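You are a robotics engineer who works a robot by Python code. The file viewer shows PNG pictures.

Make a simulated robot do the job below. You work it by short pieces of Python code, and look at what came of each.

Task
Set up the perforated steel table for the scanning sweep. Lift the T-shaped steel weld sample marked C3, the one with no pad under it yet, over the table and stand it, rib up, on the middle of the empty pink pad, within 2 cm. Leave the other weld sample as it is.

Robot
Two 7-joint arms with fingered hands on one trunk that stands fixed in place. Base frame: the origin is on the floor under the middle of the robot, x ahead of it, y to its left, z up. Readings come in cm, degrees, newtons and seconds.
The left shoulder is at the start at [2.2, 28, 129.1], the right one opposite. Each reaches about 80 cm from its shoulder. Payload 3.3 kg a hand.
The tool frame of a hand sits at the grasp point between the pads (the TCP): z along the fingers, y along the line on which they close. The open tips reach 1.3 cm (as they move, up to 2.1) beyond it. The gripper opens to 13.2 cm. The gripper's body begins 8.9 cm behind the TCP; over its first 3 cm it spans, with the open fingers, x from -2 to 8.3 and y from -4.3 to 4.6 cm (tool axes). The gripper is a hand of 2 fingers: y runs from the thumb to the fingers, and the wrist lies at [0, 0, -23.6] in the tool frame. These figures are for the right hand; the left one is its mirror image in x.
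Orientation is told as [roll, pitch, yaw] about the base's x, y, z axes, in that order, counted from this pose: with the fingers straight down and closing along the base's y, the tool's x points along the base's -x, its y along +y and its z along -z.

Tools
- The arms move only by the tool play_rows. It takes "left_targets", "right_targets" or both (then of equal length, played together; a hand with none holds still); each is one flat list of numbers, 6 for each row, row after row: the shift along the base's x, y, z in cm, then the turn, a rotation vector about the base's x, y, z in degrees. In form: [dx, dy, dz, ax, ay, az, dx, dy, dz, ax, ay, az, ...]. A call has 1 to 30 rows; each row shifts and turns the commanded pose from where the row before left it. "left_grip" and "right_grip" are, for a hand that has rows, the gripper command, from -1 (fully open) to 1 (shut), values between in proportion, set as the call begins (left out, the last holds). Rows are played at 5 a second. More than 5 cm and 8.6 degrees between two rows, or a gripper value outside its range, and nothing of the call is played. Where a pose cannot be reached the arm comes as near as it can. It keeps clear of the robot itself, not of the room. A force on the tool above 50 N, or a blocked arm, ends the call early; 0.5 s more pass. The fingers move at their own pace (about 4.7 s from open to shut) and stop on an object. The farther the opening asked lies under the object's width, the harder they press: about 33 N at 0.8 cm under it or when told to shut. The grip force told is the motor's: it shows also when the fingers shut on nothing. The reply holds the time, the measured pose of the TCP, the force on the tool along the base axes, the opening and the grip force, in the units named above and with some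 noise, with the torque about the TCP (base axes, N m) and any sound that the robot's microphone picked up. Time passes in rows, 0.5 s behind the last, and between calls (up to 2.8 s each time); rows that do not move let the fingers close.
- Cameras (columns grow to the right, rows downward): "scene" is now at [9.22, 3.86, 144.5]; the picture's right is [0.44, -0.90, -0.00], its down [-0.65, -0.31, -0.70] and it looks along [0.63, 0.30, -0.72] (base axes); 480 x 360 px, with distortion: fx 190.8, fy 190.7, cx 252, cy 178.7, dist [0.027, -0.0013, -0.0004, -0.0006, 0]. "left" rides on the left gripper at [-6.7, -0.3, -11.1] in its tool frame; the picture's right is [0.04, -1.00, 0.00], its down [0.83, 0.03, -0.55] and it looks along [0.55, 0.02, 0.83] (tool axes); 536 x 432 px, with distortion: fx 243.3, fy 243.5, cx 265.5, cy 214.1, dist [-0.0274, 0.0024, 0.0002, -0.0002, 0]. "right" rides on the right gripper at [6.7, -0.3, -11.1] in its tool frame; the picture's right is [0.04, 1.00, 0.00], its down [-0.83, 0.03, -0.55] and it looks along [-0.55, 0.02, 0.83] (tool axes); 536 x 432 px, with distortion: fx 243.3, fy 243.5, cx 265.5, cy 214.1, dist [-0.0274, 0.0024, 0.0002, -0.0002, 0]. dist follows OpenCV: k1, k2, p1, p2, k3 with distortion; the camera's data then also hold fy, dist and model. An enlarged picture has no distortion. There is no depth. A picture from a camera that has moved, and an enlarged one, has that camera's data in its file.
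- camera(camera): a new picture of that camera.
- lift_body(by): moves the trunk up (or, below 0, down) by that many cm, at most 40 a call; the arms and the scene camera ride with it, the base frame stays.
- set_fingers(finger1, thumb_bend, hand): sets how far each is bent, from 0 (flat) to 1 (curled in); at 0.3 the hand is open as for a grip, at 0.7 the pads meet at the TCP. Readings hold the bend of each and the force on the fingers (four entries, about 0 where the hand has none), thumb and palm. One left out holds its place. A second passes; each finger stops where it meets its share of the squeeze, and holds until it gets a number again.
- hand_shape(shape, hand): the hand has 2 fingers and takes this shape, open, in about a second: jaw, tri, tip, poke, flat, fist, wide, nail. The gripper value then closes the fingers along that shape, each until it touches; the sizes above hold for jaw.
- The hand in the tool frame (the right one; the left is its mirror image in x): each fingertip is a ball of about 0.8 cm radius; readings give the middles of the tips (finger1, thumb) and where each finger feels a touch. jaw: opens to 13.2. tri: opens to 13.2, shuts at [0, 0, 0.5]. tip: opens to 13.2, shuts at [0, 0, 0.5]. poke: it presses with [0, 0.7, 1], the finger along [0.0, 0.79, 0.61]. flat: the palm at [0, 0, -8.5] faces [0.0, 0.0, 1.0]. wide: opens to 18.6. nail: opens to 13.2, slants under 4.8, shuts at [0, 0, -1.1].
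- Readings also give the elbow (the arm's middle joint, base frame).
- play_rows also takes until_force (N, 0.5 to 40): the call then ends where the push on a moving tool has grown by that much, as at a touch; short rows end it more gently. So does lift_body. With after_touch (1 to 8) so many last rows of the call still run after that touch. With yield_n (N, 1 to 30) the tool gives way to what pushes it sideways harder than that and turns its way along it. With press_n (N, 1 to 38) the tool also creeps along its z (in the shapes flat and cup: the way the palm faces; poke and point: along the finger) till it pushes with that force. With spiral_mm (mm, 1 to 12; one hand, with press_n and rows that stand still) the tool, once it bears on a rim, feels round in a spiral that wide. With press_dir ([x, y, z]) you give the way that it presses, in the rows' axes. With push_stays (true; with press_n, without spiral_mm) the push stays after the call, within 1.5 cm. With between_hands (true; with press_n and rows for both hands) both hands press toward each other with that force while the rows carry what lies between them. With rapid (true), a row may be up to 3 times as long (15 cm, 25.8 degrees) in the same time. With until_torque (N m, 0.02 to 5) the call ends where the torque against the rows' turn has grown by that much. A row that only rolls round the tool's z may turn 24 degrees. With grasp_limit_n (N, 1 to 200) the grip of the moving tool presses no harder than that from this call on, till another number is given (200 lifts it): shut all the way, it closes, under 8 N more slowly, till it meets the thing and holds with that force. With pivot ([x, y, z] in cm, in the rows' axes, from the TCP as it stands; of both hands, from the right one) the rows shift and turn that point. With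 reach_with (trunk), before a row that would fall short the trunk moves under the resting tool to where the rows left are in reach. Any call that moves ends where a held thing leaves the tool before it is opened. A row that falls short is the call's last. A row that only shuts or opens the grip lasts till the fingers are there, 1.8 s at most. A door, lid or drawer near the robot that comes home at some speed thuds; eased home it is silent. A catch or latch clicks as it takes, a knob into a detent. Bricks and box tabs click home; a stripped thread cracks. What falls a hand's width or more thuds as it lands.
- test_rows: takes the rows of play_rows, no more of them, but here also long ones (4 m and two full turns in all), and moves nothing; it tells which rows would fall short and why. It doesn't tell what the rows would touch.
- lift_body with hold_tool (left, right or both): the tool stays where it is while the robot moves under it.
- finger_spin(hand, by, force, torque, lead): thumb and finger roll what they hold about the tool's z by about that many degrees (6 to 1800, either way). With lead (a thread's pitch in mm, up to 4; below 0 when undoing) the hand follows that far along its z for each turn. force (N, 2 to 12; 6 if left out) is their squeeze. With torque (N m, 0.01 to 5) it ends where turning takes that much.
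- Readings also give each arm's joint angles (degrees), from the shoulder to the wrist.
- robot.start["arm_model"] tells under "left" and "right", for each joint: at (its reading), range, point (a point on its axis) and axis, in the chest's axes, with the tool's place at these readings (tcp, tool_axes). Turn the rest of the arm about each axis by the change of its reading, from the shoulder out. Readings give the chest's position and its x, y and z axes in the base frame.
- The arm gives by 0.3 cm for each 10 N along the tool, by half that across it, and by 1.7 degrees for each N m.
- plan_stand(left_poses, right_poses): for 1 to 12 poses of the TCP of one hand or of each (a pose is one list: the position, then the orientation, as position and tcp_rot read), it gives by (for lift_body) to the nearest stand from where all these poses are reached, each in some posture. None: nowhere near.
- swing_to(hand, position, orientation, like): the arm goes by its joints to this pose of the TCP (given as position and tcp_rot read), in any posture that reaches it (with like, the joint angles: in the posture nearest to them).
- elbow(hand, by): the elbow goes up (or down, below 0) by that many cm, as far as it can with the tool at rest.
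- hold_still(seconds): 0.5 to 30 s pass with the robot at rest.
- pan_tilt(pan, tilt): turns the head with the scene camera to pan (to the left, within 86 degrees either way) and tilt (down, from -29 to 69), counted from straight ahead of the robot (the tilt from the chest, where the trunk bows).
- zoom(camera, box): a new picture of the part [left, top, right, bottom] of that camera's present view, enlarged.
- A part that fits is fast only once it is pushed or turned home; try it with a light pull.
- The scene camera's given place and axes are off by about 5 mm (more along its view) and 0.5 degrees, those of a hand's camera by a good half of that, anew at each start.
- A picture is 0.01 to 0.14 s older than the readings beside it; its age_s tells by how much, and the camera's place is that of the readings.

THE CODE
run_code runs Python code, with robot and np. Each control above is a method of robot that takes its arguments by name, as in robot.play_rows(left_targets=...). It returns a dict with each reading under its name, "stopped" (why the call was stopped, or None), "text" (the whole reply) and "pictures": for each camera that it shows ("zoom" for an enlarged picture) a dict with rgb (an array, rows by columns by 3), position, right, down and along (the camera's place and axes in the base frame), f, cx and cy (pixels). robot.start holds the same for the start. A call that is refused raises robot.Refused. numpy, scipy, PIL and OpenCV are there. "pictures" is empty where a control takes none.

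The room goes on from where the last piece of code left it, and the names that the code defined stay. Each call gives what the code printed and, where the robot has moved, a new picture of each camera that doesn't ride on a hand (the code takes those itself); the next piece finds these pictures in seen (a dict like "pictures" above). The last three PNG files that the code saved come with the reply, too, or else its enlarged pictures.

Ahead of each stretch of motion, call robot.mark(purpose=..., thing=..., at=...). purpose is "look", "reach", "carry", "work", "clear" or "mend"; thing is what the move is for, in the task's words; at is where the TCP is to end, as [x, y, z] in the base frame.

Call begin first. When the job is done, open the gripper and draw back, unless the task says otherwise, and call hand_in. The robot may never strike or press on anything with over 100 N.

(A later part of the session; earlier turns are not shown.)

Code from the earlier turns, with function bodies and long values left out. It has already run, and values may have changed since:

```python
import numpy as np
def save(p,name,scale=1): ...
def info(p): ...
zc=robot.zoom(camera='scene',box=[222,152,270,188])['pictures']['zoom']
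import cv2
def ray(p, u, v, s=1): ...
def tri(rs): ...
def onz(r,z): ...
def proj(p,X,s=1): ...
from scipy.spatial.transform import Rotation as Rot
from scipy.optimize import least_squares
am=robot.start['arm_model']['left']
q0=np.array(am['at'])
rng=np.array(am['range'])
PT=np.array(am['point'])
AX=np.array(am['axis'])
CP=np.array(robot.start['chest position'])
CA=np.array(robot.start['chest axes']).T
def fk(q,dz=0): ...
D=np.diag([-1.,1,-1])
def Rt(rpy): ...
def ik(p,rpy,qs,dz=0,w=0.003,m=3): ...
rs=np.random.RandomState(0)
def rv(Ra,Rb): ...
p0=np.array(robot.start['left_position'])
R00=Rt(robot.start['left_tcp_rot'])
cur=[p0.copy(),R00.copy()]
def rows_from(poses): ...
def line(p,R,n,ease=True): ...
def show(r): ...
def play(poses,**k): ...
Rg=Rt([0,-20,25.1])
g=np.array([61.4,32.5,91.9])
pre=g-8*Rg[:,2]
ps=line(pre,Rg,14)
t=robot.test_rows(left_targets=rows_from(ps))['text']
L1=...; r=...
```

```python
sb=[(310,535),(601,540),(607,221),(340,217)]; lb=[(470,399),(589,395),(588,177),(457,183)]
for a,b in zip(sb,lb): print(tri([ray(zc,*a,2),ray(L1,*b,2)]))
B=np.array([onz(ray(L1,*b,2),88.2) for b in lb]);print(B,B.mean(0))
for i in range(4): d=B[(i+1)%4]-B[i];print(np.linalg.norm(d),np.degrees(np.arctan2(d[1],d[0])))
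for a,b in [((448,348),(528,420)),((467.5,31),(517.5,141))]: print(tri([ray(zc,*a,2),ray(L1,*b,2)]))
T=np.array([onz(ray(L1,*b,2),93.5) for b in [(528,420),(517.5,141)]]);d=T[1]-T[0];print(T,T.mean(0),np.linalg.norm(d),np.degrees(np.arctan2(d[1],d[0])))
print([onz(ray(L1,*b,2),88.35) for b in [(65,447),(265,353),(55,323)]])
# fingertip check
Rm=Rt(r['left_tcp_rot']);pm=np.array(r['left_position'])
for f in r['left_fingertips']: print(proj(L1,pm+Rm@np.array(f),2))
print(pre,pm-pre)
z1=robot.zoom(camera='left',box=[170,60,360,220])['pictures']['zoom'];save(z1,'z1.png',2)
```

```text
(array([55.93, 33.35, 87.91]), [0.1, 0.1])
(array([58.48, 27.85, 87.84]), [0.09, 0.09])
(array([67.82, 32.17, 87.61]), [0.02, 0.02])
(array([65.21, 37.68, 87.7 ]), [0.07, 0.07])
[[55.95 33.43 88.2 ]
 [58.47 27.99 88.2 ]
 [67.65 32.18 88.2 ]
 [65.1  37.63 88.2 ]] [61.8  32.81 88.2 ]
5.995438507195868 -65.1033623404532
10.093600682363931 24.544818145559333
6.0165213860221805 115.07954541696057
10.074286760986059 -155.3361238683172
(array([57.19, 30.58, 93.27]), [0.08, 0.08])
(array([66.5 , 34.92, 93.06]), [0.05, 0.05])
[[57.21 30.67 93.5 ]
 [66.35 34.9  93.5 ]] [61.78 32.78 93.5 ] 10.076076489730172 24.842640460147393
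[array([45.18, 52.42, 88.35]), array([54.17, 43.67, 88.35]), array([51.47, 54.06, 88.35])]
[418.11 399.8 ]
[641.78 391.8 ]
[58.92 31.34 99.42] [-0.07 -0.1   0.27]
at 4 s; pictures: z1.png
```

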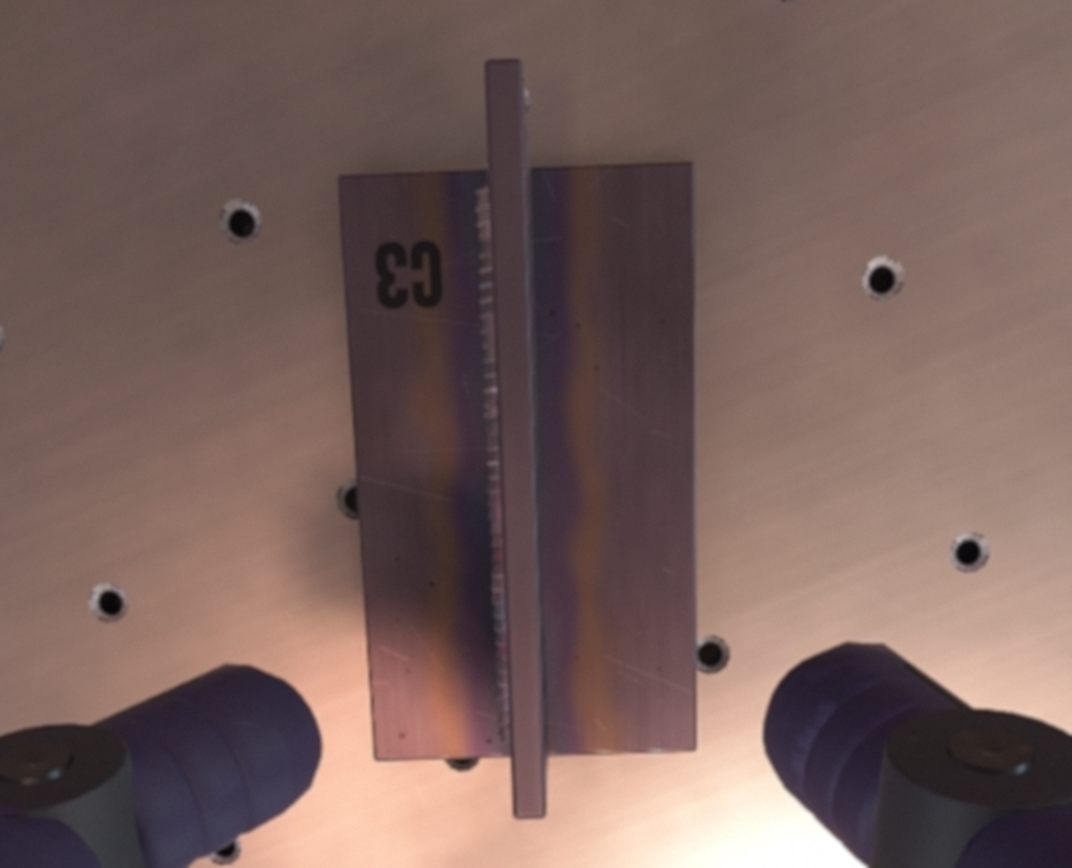

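```python
Rg=Rt([0,-20,24.8]); g=np.array([61.6,32.78,91.4])
ps=line(g,Rg,7)
t=robot.test_rows(left_targets=rows_from(ps))['text'];print(t)
if t.startswith('every row'):
    robot.mark(purpose='reach',thing='weld sample C3',at=[float(x) for x in g])
    r=play(ps,left_grip=0.6);show(r)
    if not r['stopped'] and np.linalg.norm(np.array(r['left_position'])-g)<0.6:
        r=play([(g,Rg)]*5,left_grip=1.0);show(r);print(r['text'])
    L2=robot.camera(camera='left')['pictures']['left'];save(L2,'l2.png',2);info(L2)
    z2=robot.zoom(camera='scene',box=[210,135,282,189])['pictures']['zoom'];save(z2,'z2.png',2)
```

```text
every row is in reach
left fingertips at the last pose, as now bent (base frame): [[60.4, 35.4, 91.2], [63.0, 29.8, 91.1]]
stopped None
clock 6.5
left_position [61.56, 32.56, 91.55]
left_tcp_rot [0.1, -20.0, 24.8]
left_contact_force [-0.1, 0.2, 0.5]
left_wrist_torque [-0.01, 0.0, 0.01]
left_opening 2.79
left_grasp_force 0.0
left_finger forces [0.0, 0.0, 0.0, 0.0, 0.1, 0.0]
left_fingertips [[-0.03, 2.11, 0.49], [0.02, -2.09, 0.39]]
left_joint angles [88.6, -8.6, 129.4, 35.3, 40.7, 24.9, -20.3]
chest position [0.65, 0.1, 128.94]
stopped None
clock 9.9
left_position [61.44, 32.51, 91.71]
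left_tcp_rot [0.2, -20.0, 24.6]
left_contact_force [-0.9, -0.2, 0.7]
left_wrist_torque [0.02, 0.04, 0.01]
left_opening 0.23
left_grasp_force 33.1
left_finger forces [29.9, 0.0, 0.1, 0.0, 29.6, 0.0]
left_fingertips [[0.01, 0.86, 0.39], [-0.09, -0.49, 0.29]]
left_joint angles [88.9, -9.2, 128.9, 36.4, 40.9, 24.2, -20.3]
chest position [0.81, 0.07, 128.85]
clock: 9.9
left_position: [61.44, 32.51, 91.71]
left_tcp_rot: [0.2, -20.0, 24.6]
left_contact_force: [-0.9, -0.2, 0.7]
left_mean force: [0.26, 0.09, 0.06]
left_wrist_torque: [0.02, 0.04, 0.01]
left_opening: 0.23
left_grasp_force: 33.1
left_shape: jaw
left_bend: [0.7, 0.72]
left_finger forces: [29.9, 0.0, 0.1, 0.0, 29.6, 0.0]
left_fingertips: [[0.01, 0.86, 0.39], [-0.09, -0.49, 0.29]]
left_touch: [[-0.01, 0.57, 0.45], [-0.02, 0.01, 0.2]]
left_joint angles: [88.9, -9.2, 128.9, 36.4, 40.9, 24.2, -20.3]
left_elbow: [31.03, 25.53, 126.04]
right_position: [34.68, 0.53, 120.9]
right_tcp_rot: [-0.1, 0.2, 0.1]
right_contact_force: [0.6, -0.2, 0.5]
right_mean force: [0.06, 0.1, -0.06]
right_wrist_torque: [-0.02, 0.0, 0.01]
right_opening: 13.21
right_grasp_force: 0.0
right_shape: jaw
right_bend: [0.3, 0.3]
right_finger forces: [0.0, 0.0, 0.1, 0.0, 0.1, 0.1]
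right_fingertips: [[-0.03, 7.4, 0.5], [0.05, -7.32, 0.57]]
right_joint angles: [155.7, -17.7, -137.2, 83.1, -12.4, 66.6, 124.0]
right_elbow: [15.03, -17.24, 152.53]
left joints allow a turn about the tool's z of: [170.0, -210.0]
trunk travel left (down, up): [-57.2, 18.9]
chest position: [0.81, 0.07, 128.85]
chest axes: [[0.9999, 0.0, -0.0124], [0.0, 1.0, -0.0013], [0.0124, 0.0013, 0.9999]]
head pan, tilt: [25.9, 45.6]
{'position': [63.78, 33.35, 104.34], 'right': [0.3826, -0.9237, -0.0177], 'down': [-0.8965, -0.3757, 0.2349], 'along': [-0.2236, -0.074, -0.9719], 'f': 243.3, 'cx': 265.5, 'cy': 214.1, 'fy': 243.5, 'dist': [-0.0274, 0.0024, 0.0002, -0.0002, 0.0], 'model': 'radial', 'age_s': 0.055} (432, 536, 3)
at 10 s; pictures: scene, l2.png, z2.png
```

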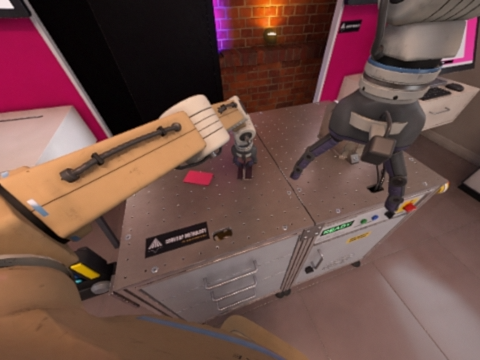

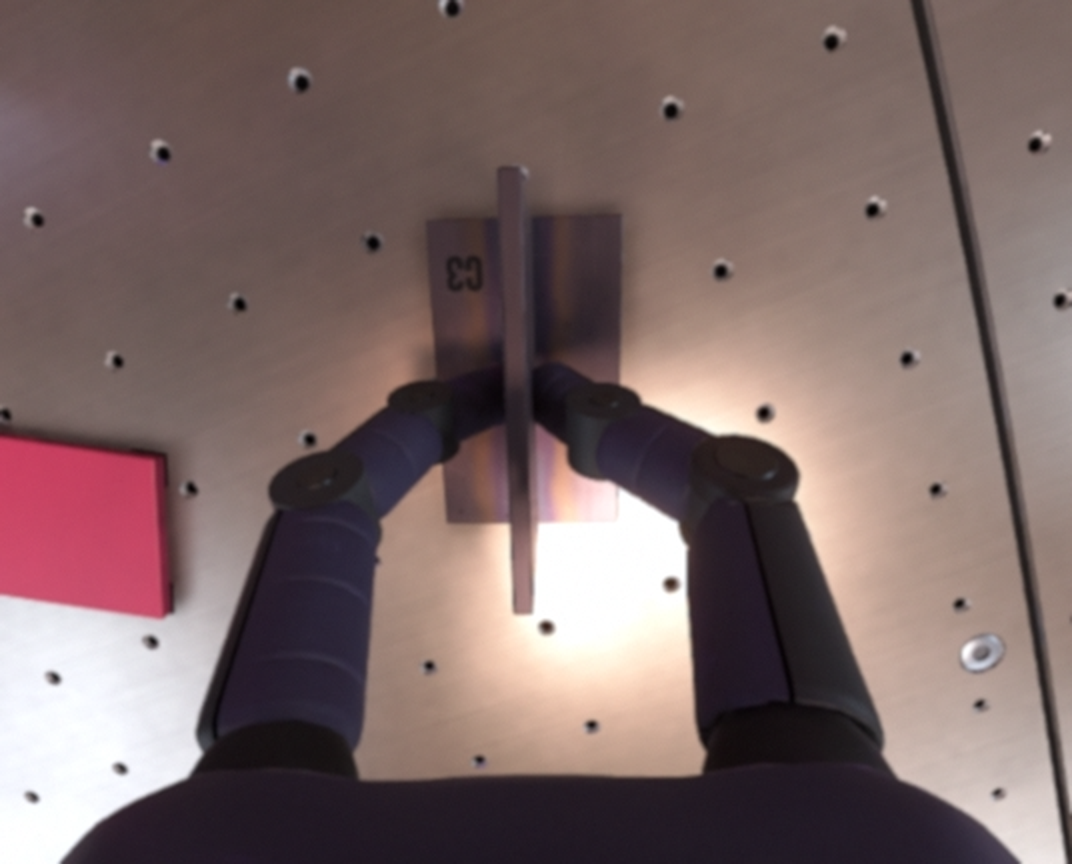

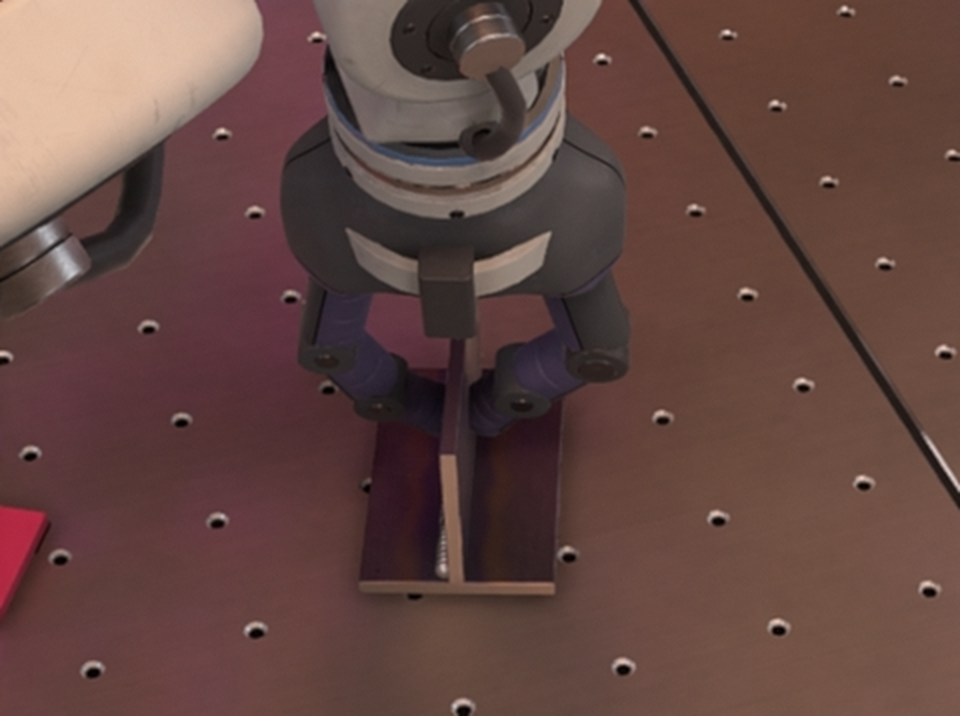

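```python
Rm=Rt(r['left_tcp_rot']);pm=np.array(r['left_position']);pm_g=pm.copy();Rm_g=Rm.copy()
B=np.array([onz(ray(L2,*b,2),88.2) for b in [(447,522),(618,520),(621,213),(426,220)]]);c=B.mean(0);print(B,c)
print([onz(ray(L2,*b,2),88.35) for b in [(157,616),(156,456)]])
turn=104.6-24.8
Rz=Rot.from_euler('z',turn,degrees=True).as_matrix()
padc=np.array([49.55,47.95,88.35])
off=c-pm;print('off',off)
tgt=padc-Rz@off; tgt[2]=g[2]+0.7; print(tgt)
above=tgt+[0,0,2.5]
n=24;ps=[]
def sm(x): x=np.clip(x,0,1);return x*x*(3-2*x)
for i in range(1,n+1):
    s=i/n; h=sm((s-.17)/.80)
    p=g+(above-g)*h
    p[2]=g[2]+6.5*sm(s/.33)-(6.5-(above[2]-g[2]))*sm((s-.65)/.35)
    ps.append((p,Rot.from_euler('z',turn*h,degrees=True).as_matrix()@Rg))
print(np.array(rows_from(ps)).reshape(-1,6))
t=robot.test_rows(left_targets=rows_from(ps))['text'];print(t)
if t.startswith('every row'):
    robot.mark(purpose='carry',thing='weld sample C3',at=[float(x) for x in tgt])
    r=play(ps);show(r)
    L3=robot.camera(camera='left')['pictures']['left'];save(L3,'l3.png',2);info(L3)
    z3=robot.zoom(camera='scene',box=[162,143,234,197])['pictures']['zoom'];save(z3,'z3.png',2)
    zr3=robot.zoom(camera='right',box=[426,140,536,230])['pictures']['zoom']; save(zr3,'zr3.png',2)
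```

```text
[[55.7  33.6  88.2 ]
 [58.17 27.99 88.2 ]
 [67.47 32.19 88.2 ]
 [64.98 37.72 88.2 ]] [61.58 32.88 88.2 ]
[array([47.62, 42.65, 88.35]), array([54.06, 43.99, 88.35])]
off [ 0.14  0.37 -3.51]
[49.89 47.75 92.1 ]
[[ 0.    0.    0.28  0.    0.    0.  ]
 [ 0.    0.    0.75  0.    0.    0.  ]
 [ 0.    0.    1.06  0.    0.    0.  ]
 [ 0.    0.    1.21  0.    0.    0.  ]
 [-0.08  0.1   1.2   0.   -0.    0.53]
 [-0.25  0.32  1.04 -0.    0.    1.7 ]
 [-0.4   0.51  0.72 -0.    0.    2.74]
 [-0.54  0.68  0.24  0.   -0.    3.65]
 [-0.65  0.83  0.   -0.   -0.    4.41]
 [-0.74  0.95  0.   -0.    0.    5.05]
 [-0.81  1.04  0.   -0.   -0.    5.54]
 [-0.87  1.11  0.    0.    0.    5.91]
 [-0.9   1.15  0.    0.   -0.    6.13]
 [-0.91  1.17  0.   -0.    0.    6.23]
 [-0.91  1.16  0.   -0.   -0.    6.18]
 [-0.88  1.13 -0.02  0.    0.    6.  ]
 [-0.84  1.07 -0.22 -0.   -0.    5.69]
 [-0.77  0.98 -0.41  0.    0.    5.24]
 [-0.68  0.87 -0.53 -0.   -0.    4.66]
 [-0.58  0.74 -0.58  0.    0.    3.94]
 [-0.45  0.58 -0.57 -0.    0.    3.08]
 [-0.31  0.39 -0.49  0.   -0.    2.09]
 [-0.14  0.18 -0.34 -0.   -0.    0.97]
 [-0.01  0.01 -0.13  0.    0.    0.05]]
every row is in reach
left fingertips at the last pose, as now bent (base frame): [[48.9, 47.5, 94.5], [50.3, 47.8, 94.6]]
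stopped stopped in row 15 (left hand): the held thing left the tool; the commanded pose is now the measured one
clock 13.4
left_position [54.51, 41.18, 98.23]
left_tcp_rot [0.2, -20.0, 71.3]
left_contact_force [-0.4, 0.4, 0.8]
left_wrist_torque [0.0, 0.03, -0.02]
left_opening 0.11
left_grasp_force 24.8
left_finger forces [0.0, 0.0, 0.0, 0.1, 0.1, 0.0]
left_fingertips [[-0.01, 0.67, 0.41], [-0.01, -0.23, 0.16]]
left_joint angles [102.4, -11.8, 129.8, 59.2, 39.8, 33.8, 9.2]
chest position [0.64, 0.16, 128.83]
{'position': [55.55, 43.46, 110.93], 'right': [0.9344, -0.356, -0.0114], 'down': [-0.3435, -0.9091, 0.2356], 'along': [-0.0943, -0.2162, -0.9718], 'f': 243.3, 'cx': 265.5, 'cy': 214.1, 'fy': 243.5, 'dist': [-0.0274, 0.0024, 0.0002, -0.0002, 0.0], 'model': 'radial', 'age_s': 0.027} (432, 536, 3)
at 13 s; pictures: scene, l3.png, z3.png, zr3.png
```

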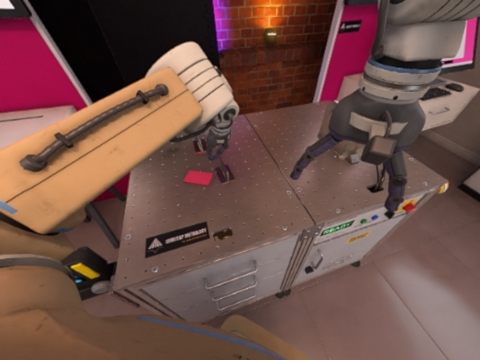

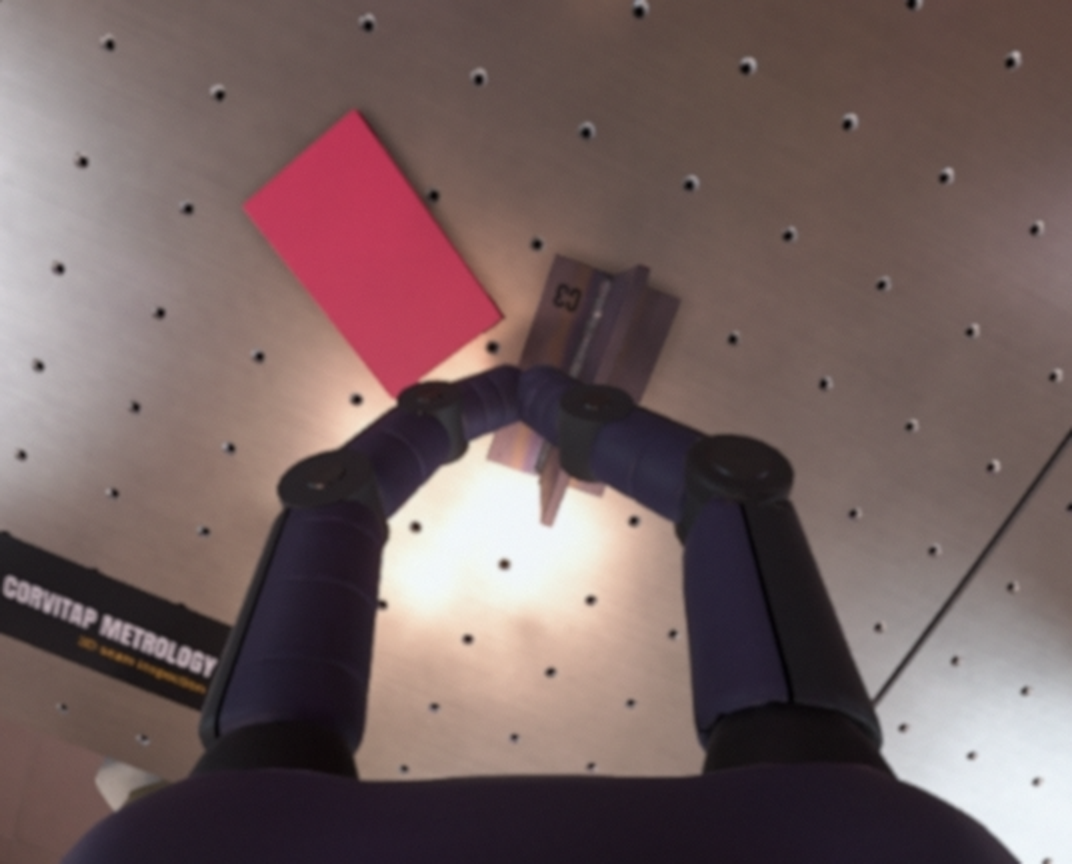

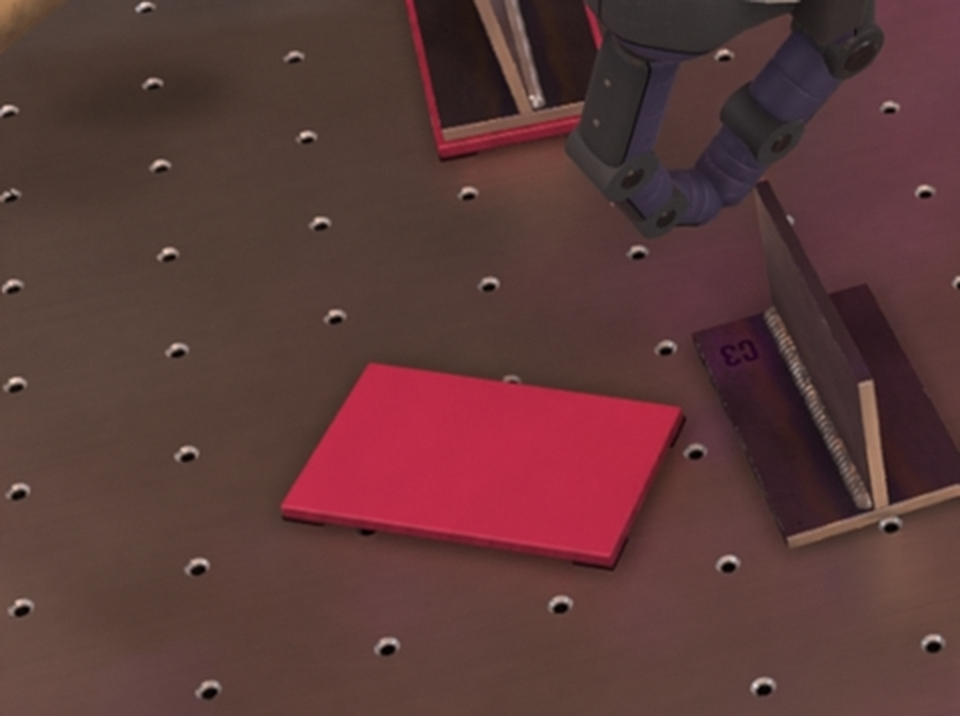

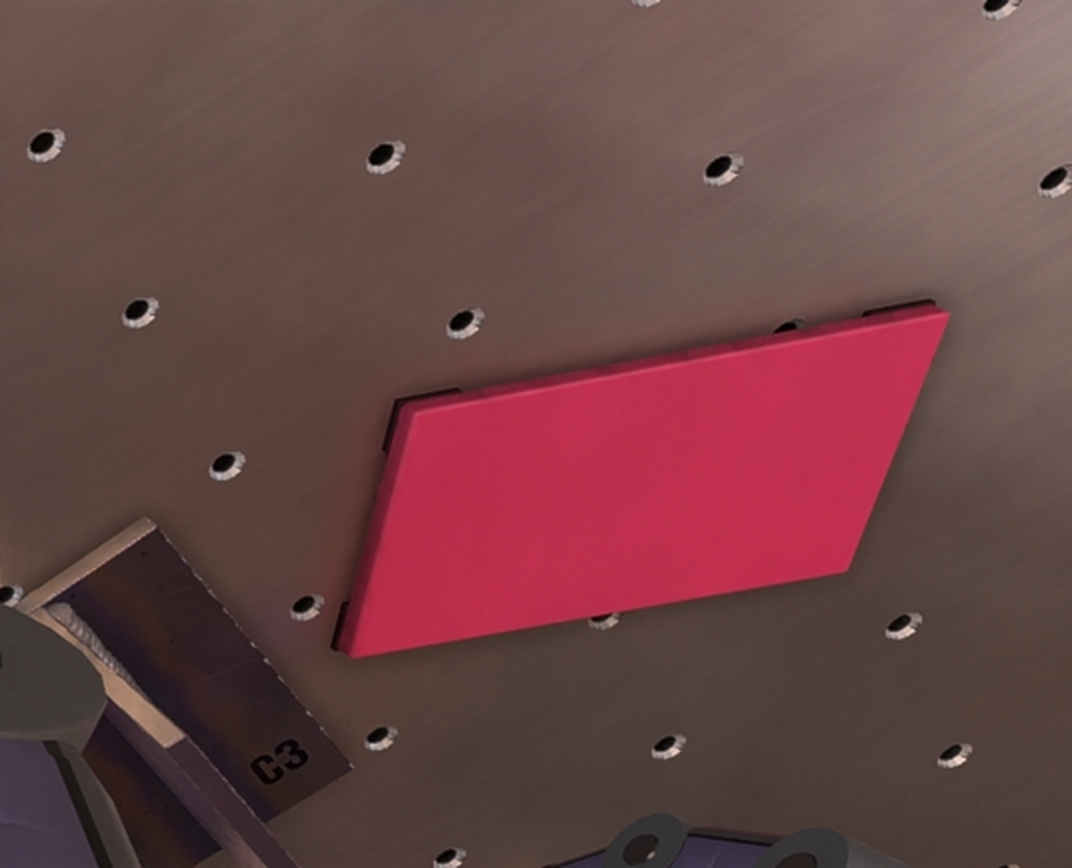

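```python
print(r['text'])
cur[0]=np.array(r['left_position']);cur[1]=Rt(r['left_tcp_rot'])
z4=robot.zoom(camera='left',box=[190,115,390,275])['pictures']['zoom'];save(z4,'z4.png',2)
z5=robot.zoom(camera='scene',box=[190,135,258,186])['pictures']['zoom'];save(z5,'z5.png',2)
B=np.array([onz(ray(L3,*b,2),88.2) for b in [(486,459),(602,496),(681,299),(557,254)]]);print(B,B.mean(0))
for i in range(4): d=B[(i+1)%4]-B[i];print(np.linalg.norm(d),np.degrees(np.arctan2(d[1],d[0])))
Pd=np.array([onz(ray(L3,*b,2),88.35) for b in [(243,208),(503,318),(355,109)]]);print(Pd,(Pd[0]+Pd[1])/2)
```

```text
clock: 13.4
left_position: [54.51, 41.18, 98.23]
left_tcp_rot: [0.2, -20.0, 71.3]
left_contact_force: [-0.4, 0.4, 0.8]
left_wrist_torque: [0.0, 0.03, -0.02]
left_opening: 0.11
left_grasp_force: 24.8
left_shape: jaw
left_bend: [0.71, 0.74]
left_finger forces: [0.0, 0.0, 0.0, 0.1, 0.1, 0.0]
left_fingertips: [[-0.01, 0.67, 0.41], [-0.01, -0.23, 0.16]]
left_joint angles: [102.4, -11.8, 129.8, 59.2, 39.8, 33.8, 9.2]
left_elbow: [30.8, 23.84, 133.37]
right_position: [34.66, 0.5, 120.9]
right_tcp_rot: [-0.1, 0.2, 0.1]
right_contact_force: [0.4, -0.1, 0.7]
right_wrist_torque: [-0.01, 0.01, -0.02]
right_opening: 13.21
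right_grasp_force: 0.1
right_shape: jaw
right_bend: [0.3, 0.3]
right_finger forces: [0.0, 0.1, 0.1, 0.1, 0.1, 0.0]
right_fingertips: [[-0.03, 7.4, 0.5], [0.05, -7.32, 0.57]]
right_joint angles: [155.6, -17.7, -137.2, 83.0, -12.4, 66.6, 124.0]
right_elbow: [15.27, -17.34, 152.59]
left joints allow a turn about the tool's z of: [250.0, -170.0]
trunk travel left (down, up): [-57.0, 19.0]
chest position: [0.64, 0.16, 128.83]
chest axes: [[0.9999, 0.0, -0.0118], [0.0, 1.0, -0.0011], [0.0118, 0.0011, 0.9999]]
head pan, tilt: [25.9, 45.6]
stopped in row 15 (left hand): the held thing left the tool; the commanded pose is now the measured one
[[50.72 37.77 88.2 ]
 [55.4  33.95 88.2 ]
 [61.81 41.65 88.2 ]
 [57.24 45.45 88.2 ]] [56.29 39.7  88.2 ]
6.035157533406607 -39.21241281387475
10.018952232168164 50.189111299544656
5.946273240635561 140.2785859293155
10.073094037332854 -130.3146377955517
[[45.06 52.22 88.35]
 [53.99 43.72 88.35]
 [51.35 53.92 88.35]] [49.53 47.97 88.35]
at 13 s; pictures: z4.png, z5.png
```

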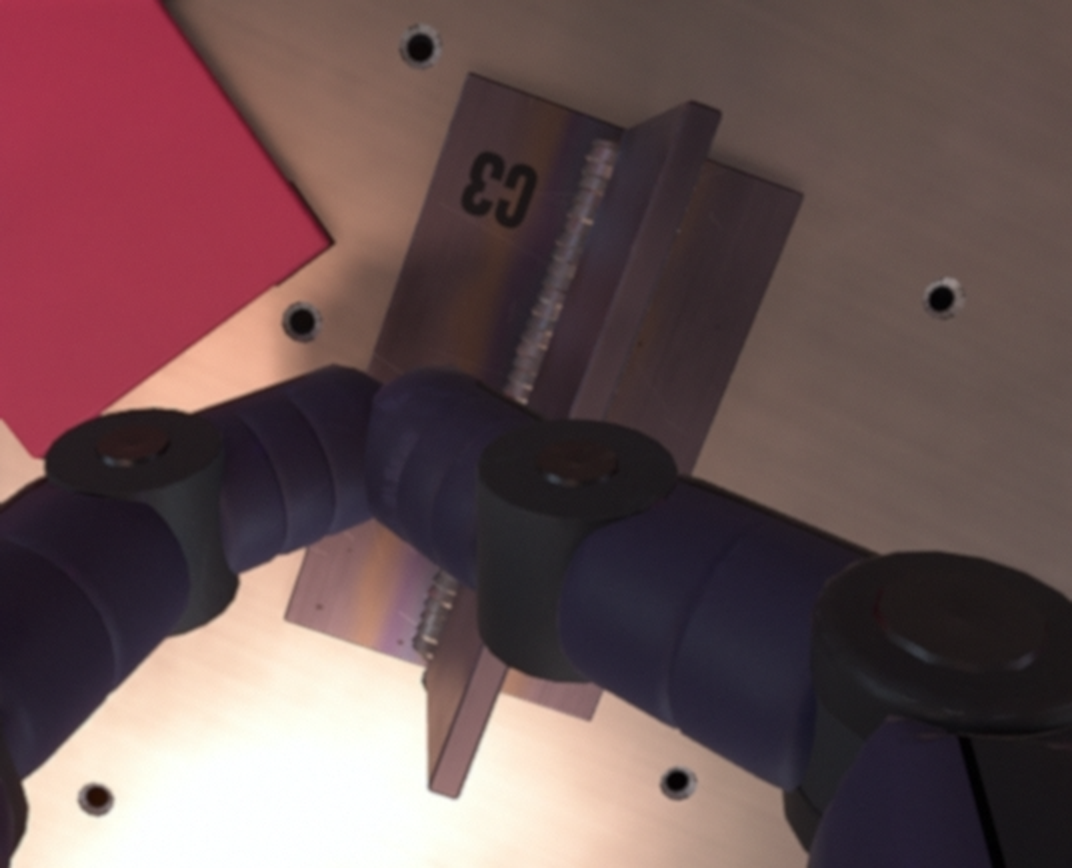

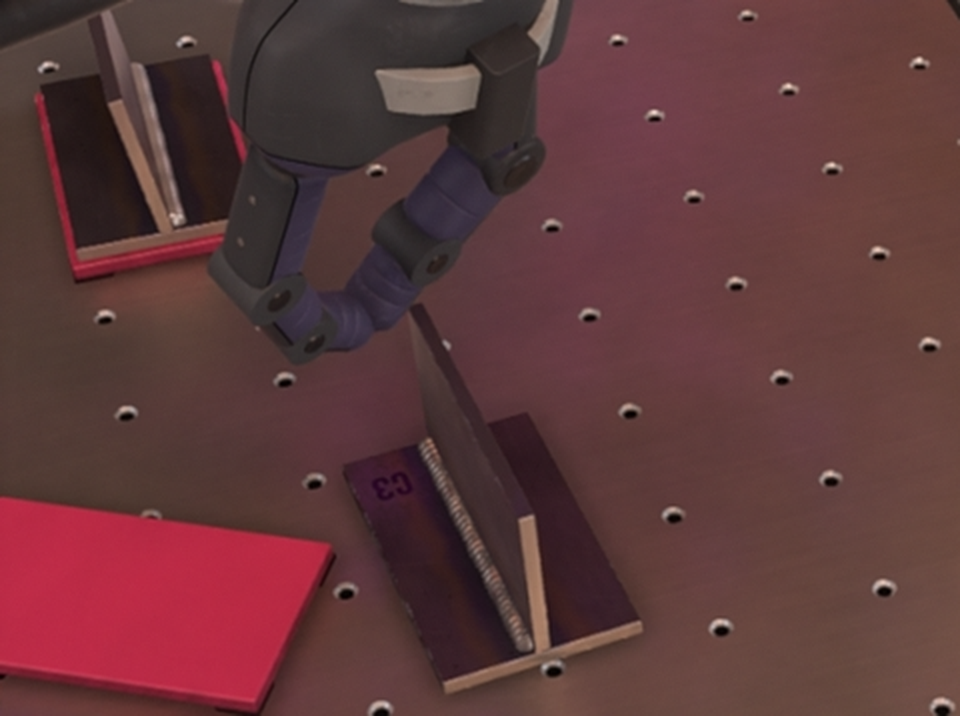

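```python
T=np.array([onz(ray(z4,*b,2),93.5) for b in [(444,794),(707,106)]]);d=T[1]-T[0];print(T,T.mean(0),np.linalg.norm(d),np.degrees(np.arctan2(d[1],d[0])))
Rg=Rt([0,-20,50.0]); g=np.array([56.13,39.51,90.45])
pa,Ra=cur;w=np.radians(rv(Ra,Rg));n=12;ps=[]
for i in range(1,n+1):
    s=i/n;h=sm(s/.5);p=pa+(g-pa)*h;p[2]=pa[2]+(g[2]-pa[2])*sm((s-.3)/.7)
    ps.append((p,Rot.from_rotvec(w*h).as_matrix()@Ra))
t=robot.test_rows(left_targets=rows_from(ps))['text'];print(t)
if t.startswith('every row'):
    robot.mark(purpose='mend',thing='weld sample C3',at=[float(x) for x in g])
    r=play(ps,left_grip=0.55);show(r)
    if not r['stopped'] and np.linalg.norm(np.array(r['left_position'])-g)<0.6 and max(r['left_finger forces'])<1:
        r=play([(g,Rg)]*3,left_grip=1.0);show(r);print(r.get('left_touch'),r.get('left_bend'))
    L5=robot.camera(camera='left')['pictures']['left'];save(L5,'l5.png',2);info(L5)
    z6=robot.zoom(camera='scene',box=[190,140,258,191])['pictures']['zoom'];save(z6,'z6.png',2)
```

```text
[[53.04 35.77 93.5 ]
 [59.52 43.52 93.5 ]] [56.28 39.65 93.5 ] 10.11145883182775 50.0832804426388
every row is in reach
left fingertips at the last pose, as now bent (base frame): [[55.9, 40.1, 90.0], [56.5, 39.5, 90.2]]
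stopped None
clock 16.7
left_position [56.33, 39.62, 90.24]
left_tcp_rot [0.0, -19.8, 50.2]
left_contact_force [-0.1, -0.4, 0.0]
left_wrist_torque [-0.02, -0.03, -0.01]
left_opening 2.87
left_grasp_force 0.0
left_finger forces [0.0, 0.0, 0.0, 0.0, 0.0, 0.0]
left_fingertips [[0.05, 2.37, 0.61], [-0.01, -2.45, 0.53]]
left_joint angles [90.4, -11.4, 125.5, 53.1, 38.9, 20.0, -4.5]
chest position [0.65, 0.17, 128.83]
stopped None
clock 18.5
left_position [56.33, 39.67, 90.23]
left_tcp_rot [0.3, -19.8, 50.1]
left_contact_force [0.6, 0.7, 0.6]
left_wrist_torque [0.04, 0.03, 0.07]
left_opening 0.02
left_grasp_force 33.2
left_finger forces [32.0, 0.0, 0.0, 0.1, 31.4, 0.0]
left_fingertips [[0.0, 0.8, 0.46], [-0.06, -0.7, 0.46]]
left_joint angles [90.3, -11.4, 125.5, 53.0, 38.9, 20.2, -4.5]
chest position [0.67, 0.18, 128.83]
[[0.16, 0.39, 0.71], [0.04, -0.16, 0.38]] [0.7, 0.71]
{'position': [58.12, 41.45, 102.96], 'right': [0.7422, -0.6698, -0.0191], 'down': [-0.6473, -0.724, 0.2385], 'along': [-0.1736, -0.1647, -0.9709], 'f': 243.3, 'cx': 265.5, 'cy': 214.1, 'fy': 243.5, 'dist': [-0.0274, 0.0024, 0.0002, -0.0002, 0.0], 'model': 'radial', 'age_s': 0.022} (432, 536, 3)
at 19 s; pictures: scene, l5.png, z6.png
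```

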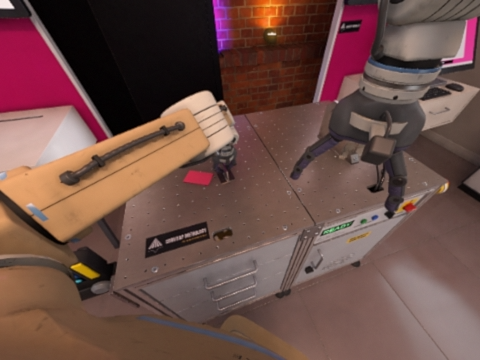

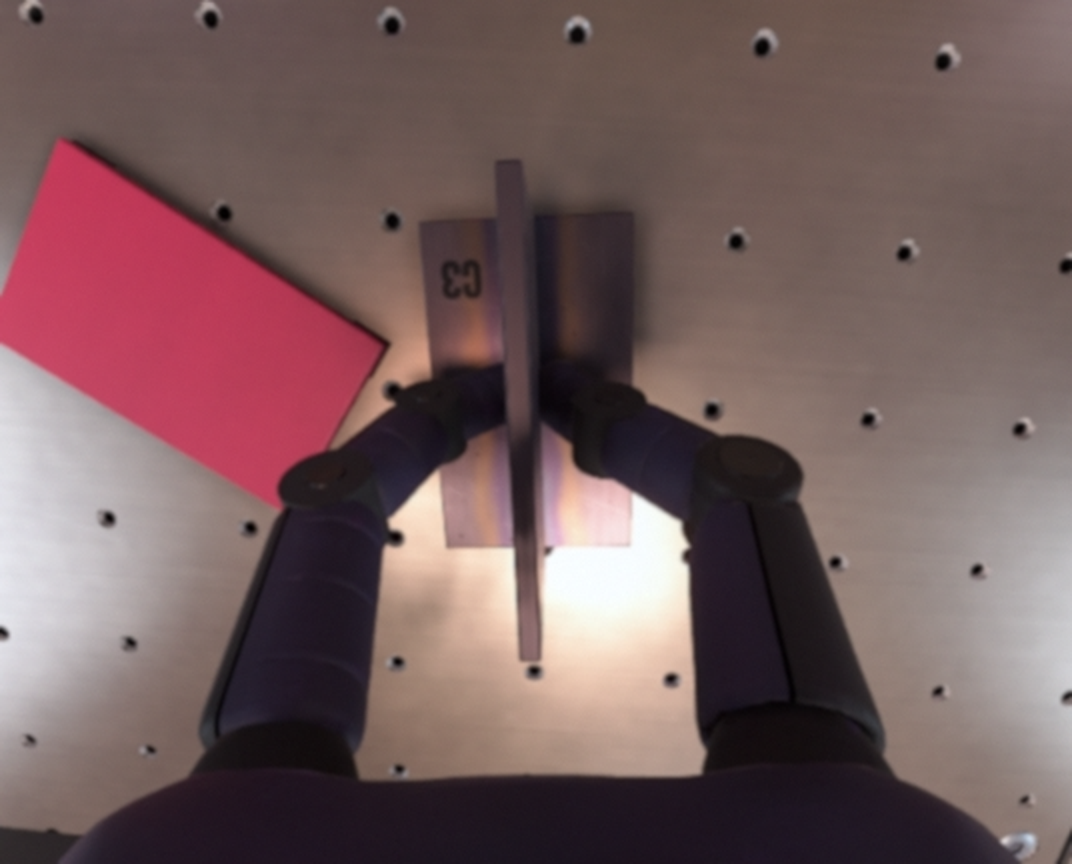

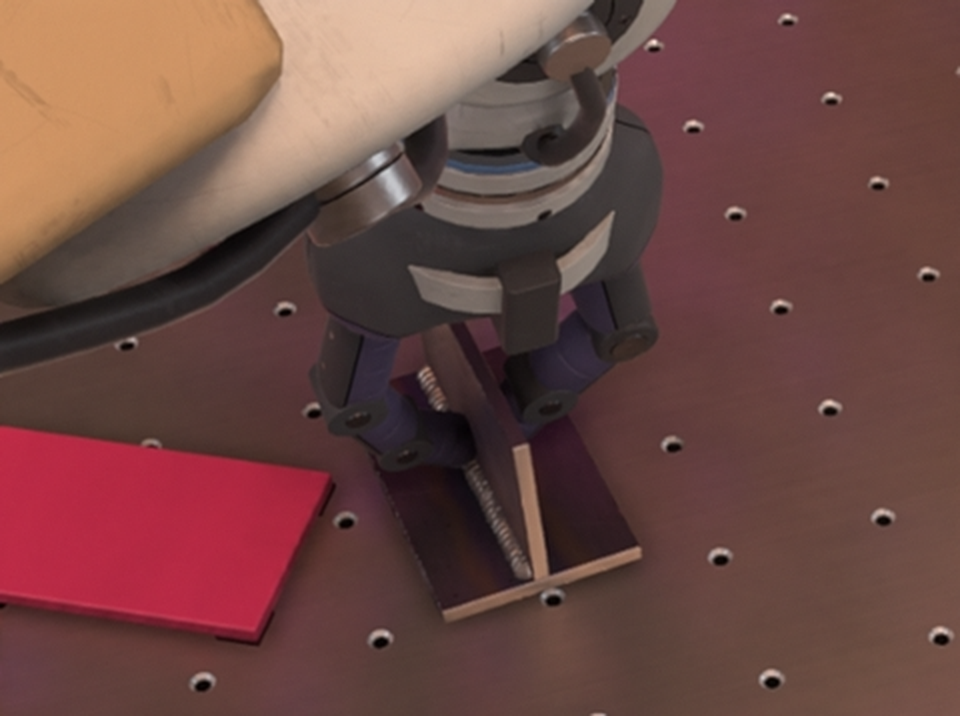

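```python
Rm_g=Rt(r['left_tcp_rot']);pm_g=np.array(r['left_position'])
B=np.array([onz(ray(L5,*b,2),88.2) for b in [(446,547),(630,545),(633,211),(419,221)]]);c=B.mean(0);print(B,c,c-pm_g)
robot.mark(purpose='carry',thing='weld sample C3',at=[49.55,47.95,91.0])
r=play(line(g+[0,0,2.5],Rg,4));show(r);print(r.get('left_touch'),r.get('left_bend'))
L6=robot.camera(camera='left')['pictures']['left'];save(L6,'l6.png',2);info(L6)
z7=robot.zoom(camera='scene',box=[190,140,258,191])['pictures']['zoom'];save(z7,'z7.png',2)
```

```text
[[50.62 37.83 88.2 ]
 [55.26 33.83 88.2 ]
 [61.85 41.73 88.2 ]
 [57.18 45.62 88.2 ]] [56.23 39.75 88.2 ] [-0.1   0.08 -2.03]
stopped None
clock 19.6
left_position [56.4, 39.63, 92.84]
left_tcp_rot [0.2, -19.9, 50.2]
left_contact_force [-0.5, 0.1, -4.6]
left_wrist_torque [0.01, -0.02, -0.03]
left_opening 0.03
left_grasp_force 33.3
left_finger forces [31.7, 0.1, 0.0, 0.0, 31.1, 0.1]
left_fingertips [[0.0, 0.8, 0.46], [-0.06, -0.63, 0.39]]
left_joint angles [94.1, -13.0, 124.2, 57.0, 41.4, 19.9, -5.2]
chest position [0.74, 0.18, 128.91]
[[-0.01, 0.42, 0.44], [-0.01, -0.19, 0.4]] [0.7, 0.71]
{'position': [58.08, 41.35, 105.51], 'right': [0.7422, -0.6701, -0.016], 'down': [-0.6481, -0.7235, 0.2381], 'along': [-0.1711, -0.1664, -0.9711], 'f': 243.3, 'cx': 265.5, 'cy': 214.1, 'fy': 243.5, 'dist': [-0.0274, 0.0024, 0.0002, -0.0002, 0.0], 'model': 'radial', 'age_s': 0.028} (432, 536, 3)
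at 20 s; pictures: scene, l6.png, z7.png
```

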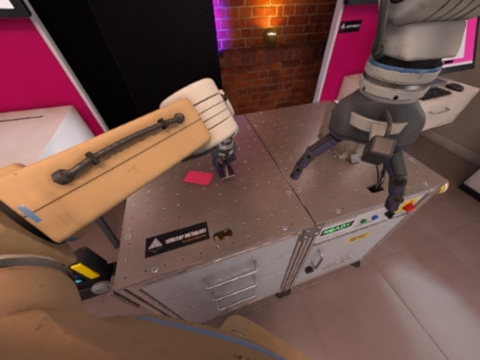

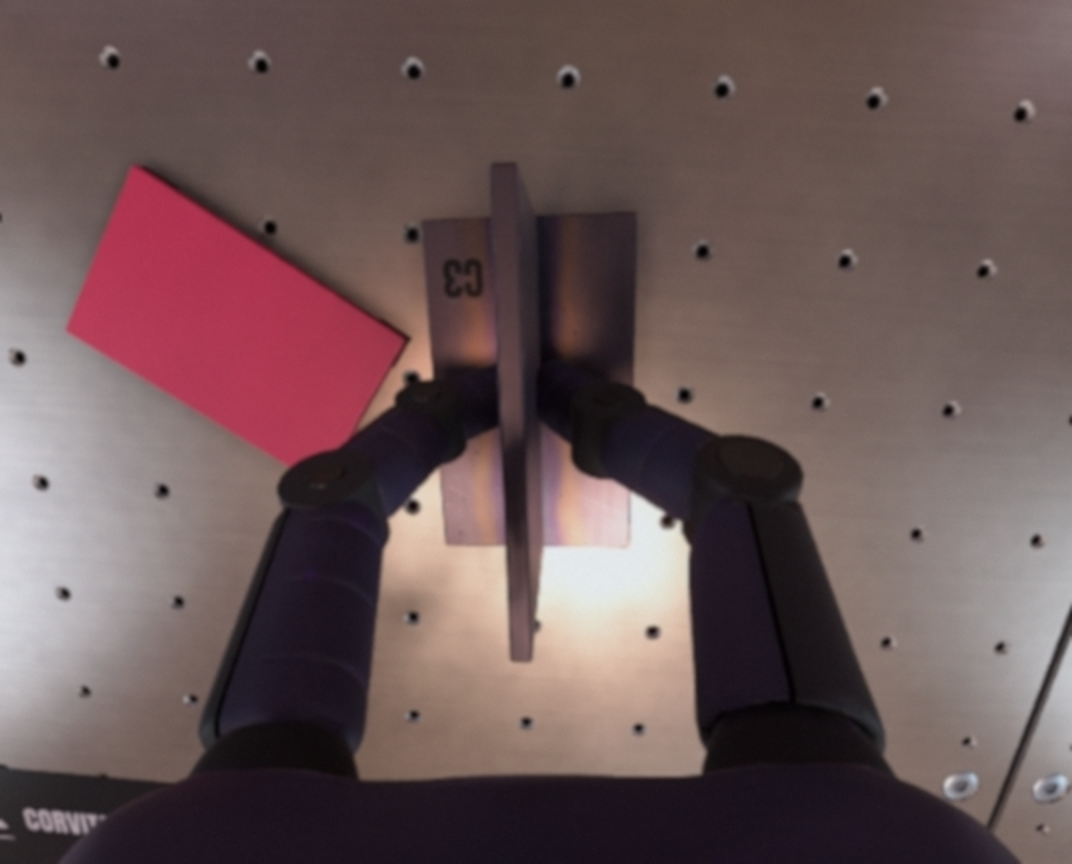

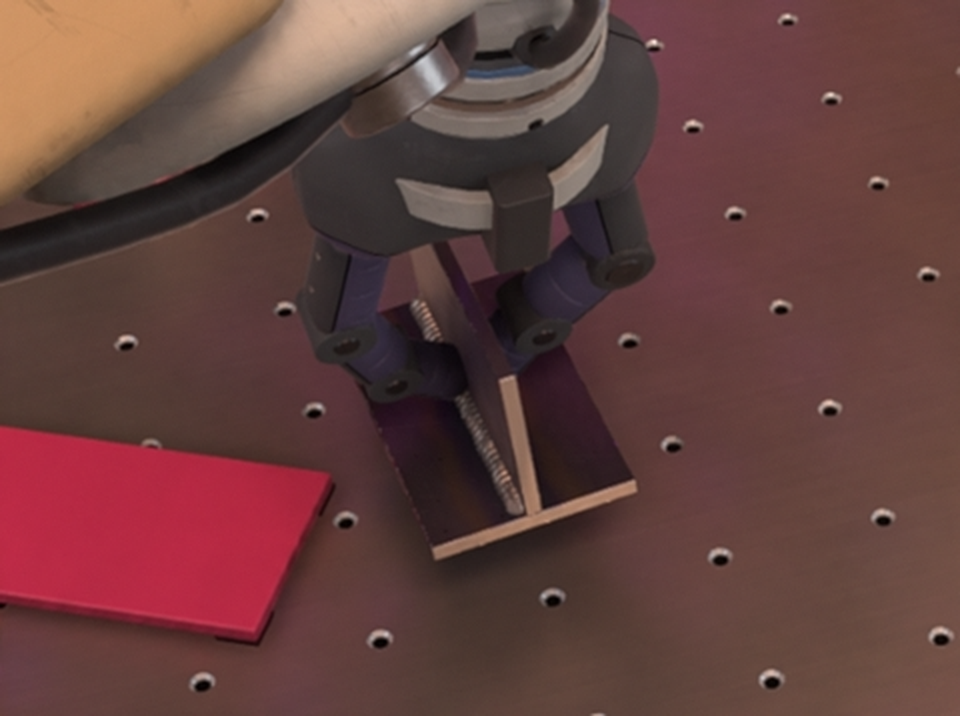

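```python
L7=robot.camera(camera='left')['pictures']['left']
def shift(A,Bp,u,v,h=10,s=12):
    a=cv2.cvtColor(np.asarray(A['rgb']).astype(np.uint8),cv2.COLOR_RGB2GRAY);b=cv2.cvtColor(np.asarray(Bp['rgb']).astype(np.uint8),cv2.COLOR_RGB2GRAY)
    m=cv2.matchTemplate(b[v-h-s:v+h+s,u-h-s:u+h+s],a[v-h:v+h,u-h:u+h],cv2.TM_CCOEFF_NORMED);_,mx,_,l=cv2.minMaxLoc(m);return l[0]-s,l[1]-s
sh=[shift(L6,L7,u,v) for u,v in [(252,82),(260,329),(317,107),(314,272)]];print(sh)
turn=104.6-50.1
Rz=Rot.from_euler('z',turn,degrees=True).as_matrix()
padc=np.array([49.5,48.0,88.35])
tgt=padc-Rz@(c-pm_g)-(pm_g-g); tgt[2]=g[2]+0.65; print(tgt)
pa,Ra=cur;above=tgt+[0,0,1.5];n=12;ps=[]
for i in range(1,n+1):
    s=i/n;h=sm(s);p=pa+(above-pa)*h;p[2]=pa[2]+(above[2]-pa[2])*h+0.8*np.sin(np.pi*s)
    ps.append((p,Rot.from_euler('z',turn*h,degrees=True).as_matrix()@Ra))
t=robot.test_rows(left_targets=rows_from(ps))['text'];print(t)
if np.abs(sh).max()<=4 and t.startswith('every row'):
    robot.mark(purpose='carry',thing='weld sample C3',at=[float(x) for x in tgt])
    r=play(ps);show(r)
L8=robot.camera(camera='left')['pictures']['left'];save(L8,'l8.png',2);info(L8)
z8=robot.zoom(camera='scene',box=[162,143,234,197])['pictures']['zoom'];save(z8,'z8.png',2)
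zr8=robot.zoom(camera='right',box=[426,140,536,230])['pictures']['zoom']; save(zr8,'zr8.png',2)
```

```text
[(0, 0), (0, 0), (0, 0), (0, 0)]
[49.43 47.88 91.1 ]
every row is in reach
left fingertips at the last pose, as now bent (base frame): [[48.8, 47.9, 92.0], [50.2, 48.3, 92.1]]
stopped None
clock 22.5
left_position [49.66, 48.17, 92.33]
left_tcp_rot [0.1, -20.0, 104.4]
left_contact_force [-1.0, -0.3, -4.8]
left_wrist_torque [0.04, 0.01, 0.03]
left_opening 0.03
left_grasp_force 33.7
left_finger forces [31.7, 0.0, 0.0, 0.1, 31.3, 0.0]
left_fingertips [[0.0, 0.8, 0.46], [-0.06, -0.63, 0.39]]
left_joint angles [94.0, 0.8, 134.7, 48.3, 36.4, 44.1, 35.1]
chest position [0.69, 0.21, 128.88]
{'position': [49.18, 50.54, 104.99], 'right': [0.9775, 0.2104, -0.0133], 'down': [0.2075, -0.9498, 0.2345], 'along': [0.0367, -0.232, -0.972], 'f': 243.3, 'cx': 265.5, 'cy': 214.1, 'fy': 243.5, 'dist': [-0.0274, 0.0024, 0.0002, -0.0002, 0.0], 'model': 'radial', 'age_s': 0.051} (432, 536, 3)
at 22 s; pictures: scene, l8.png, z8.png, zr8.png
```

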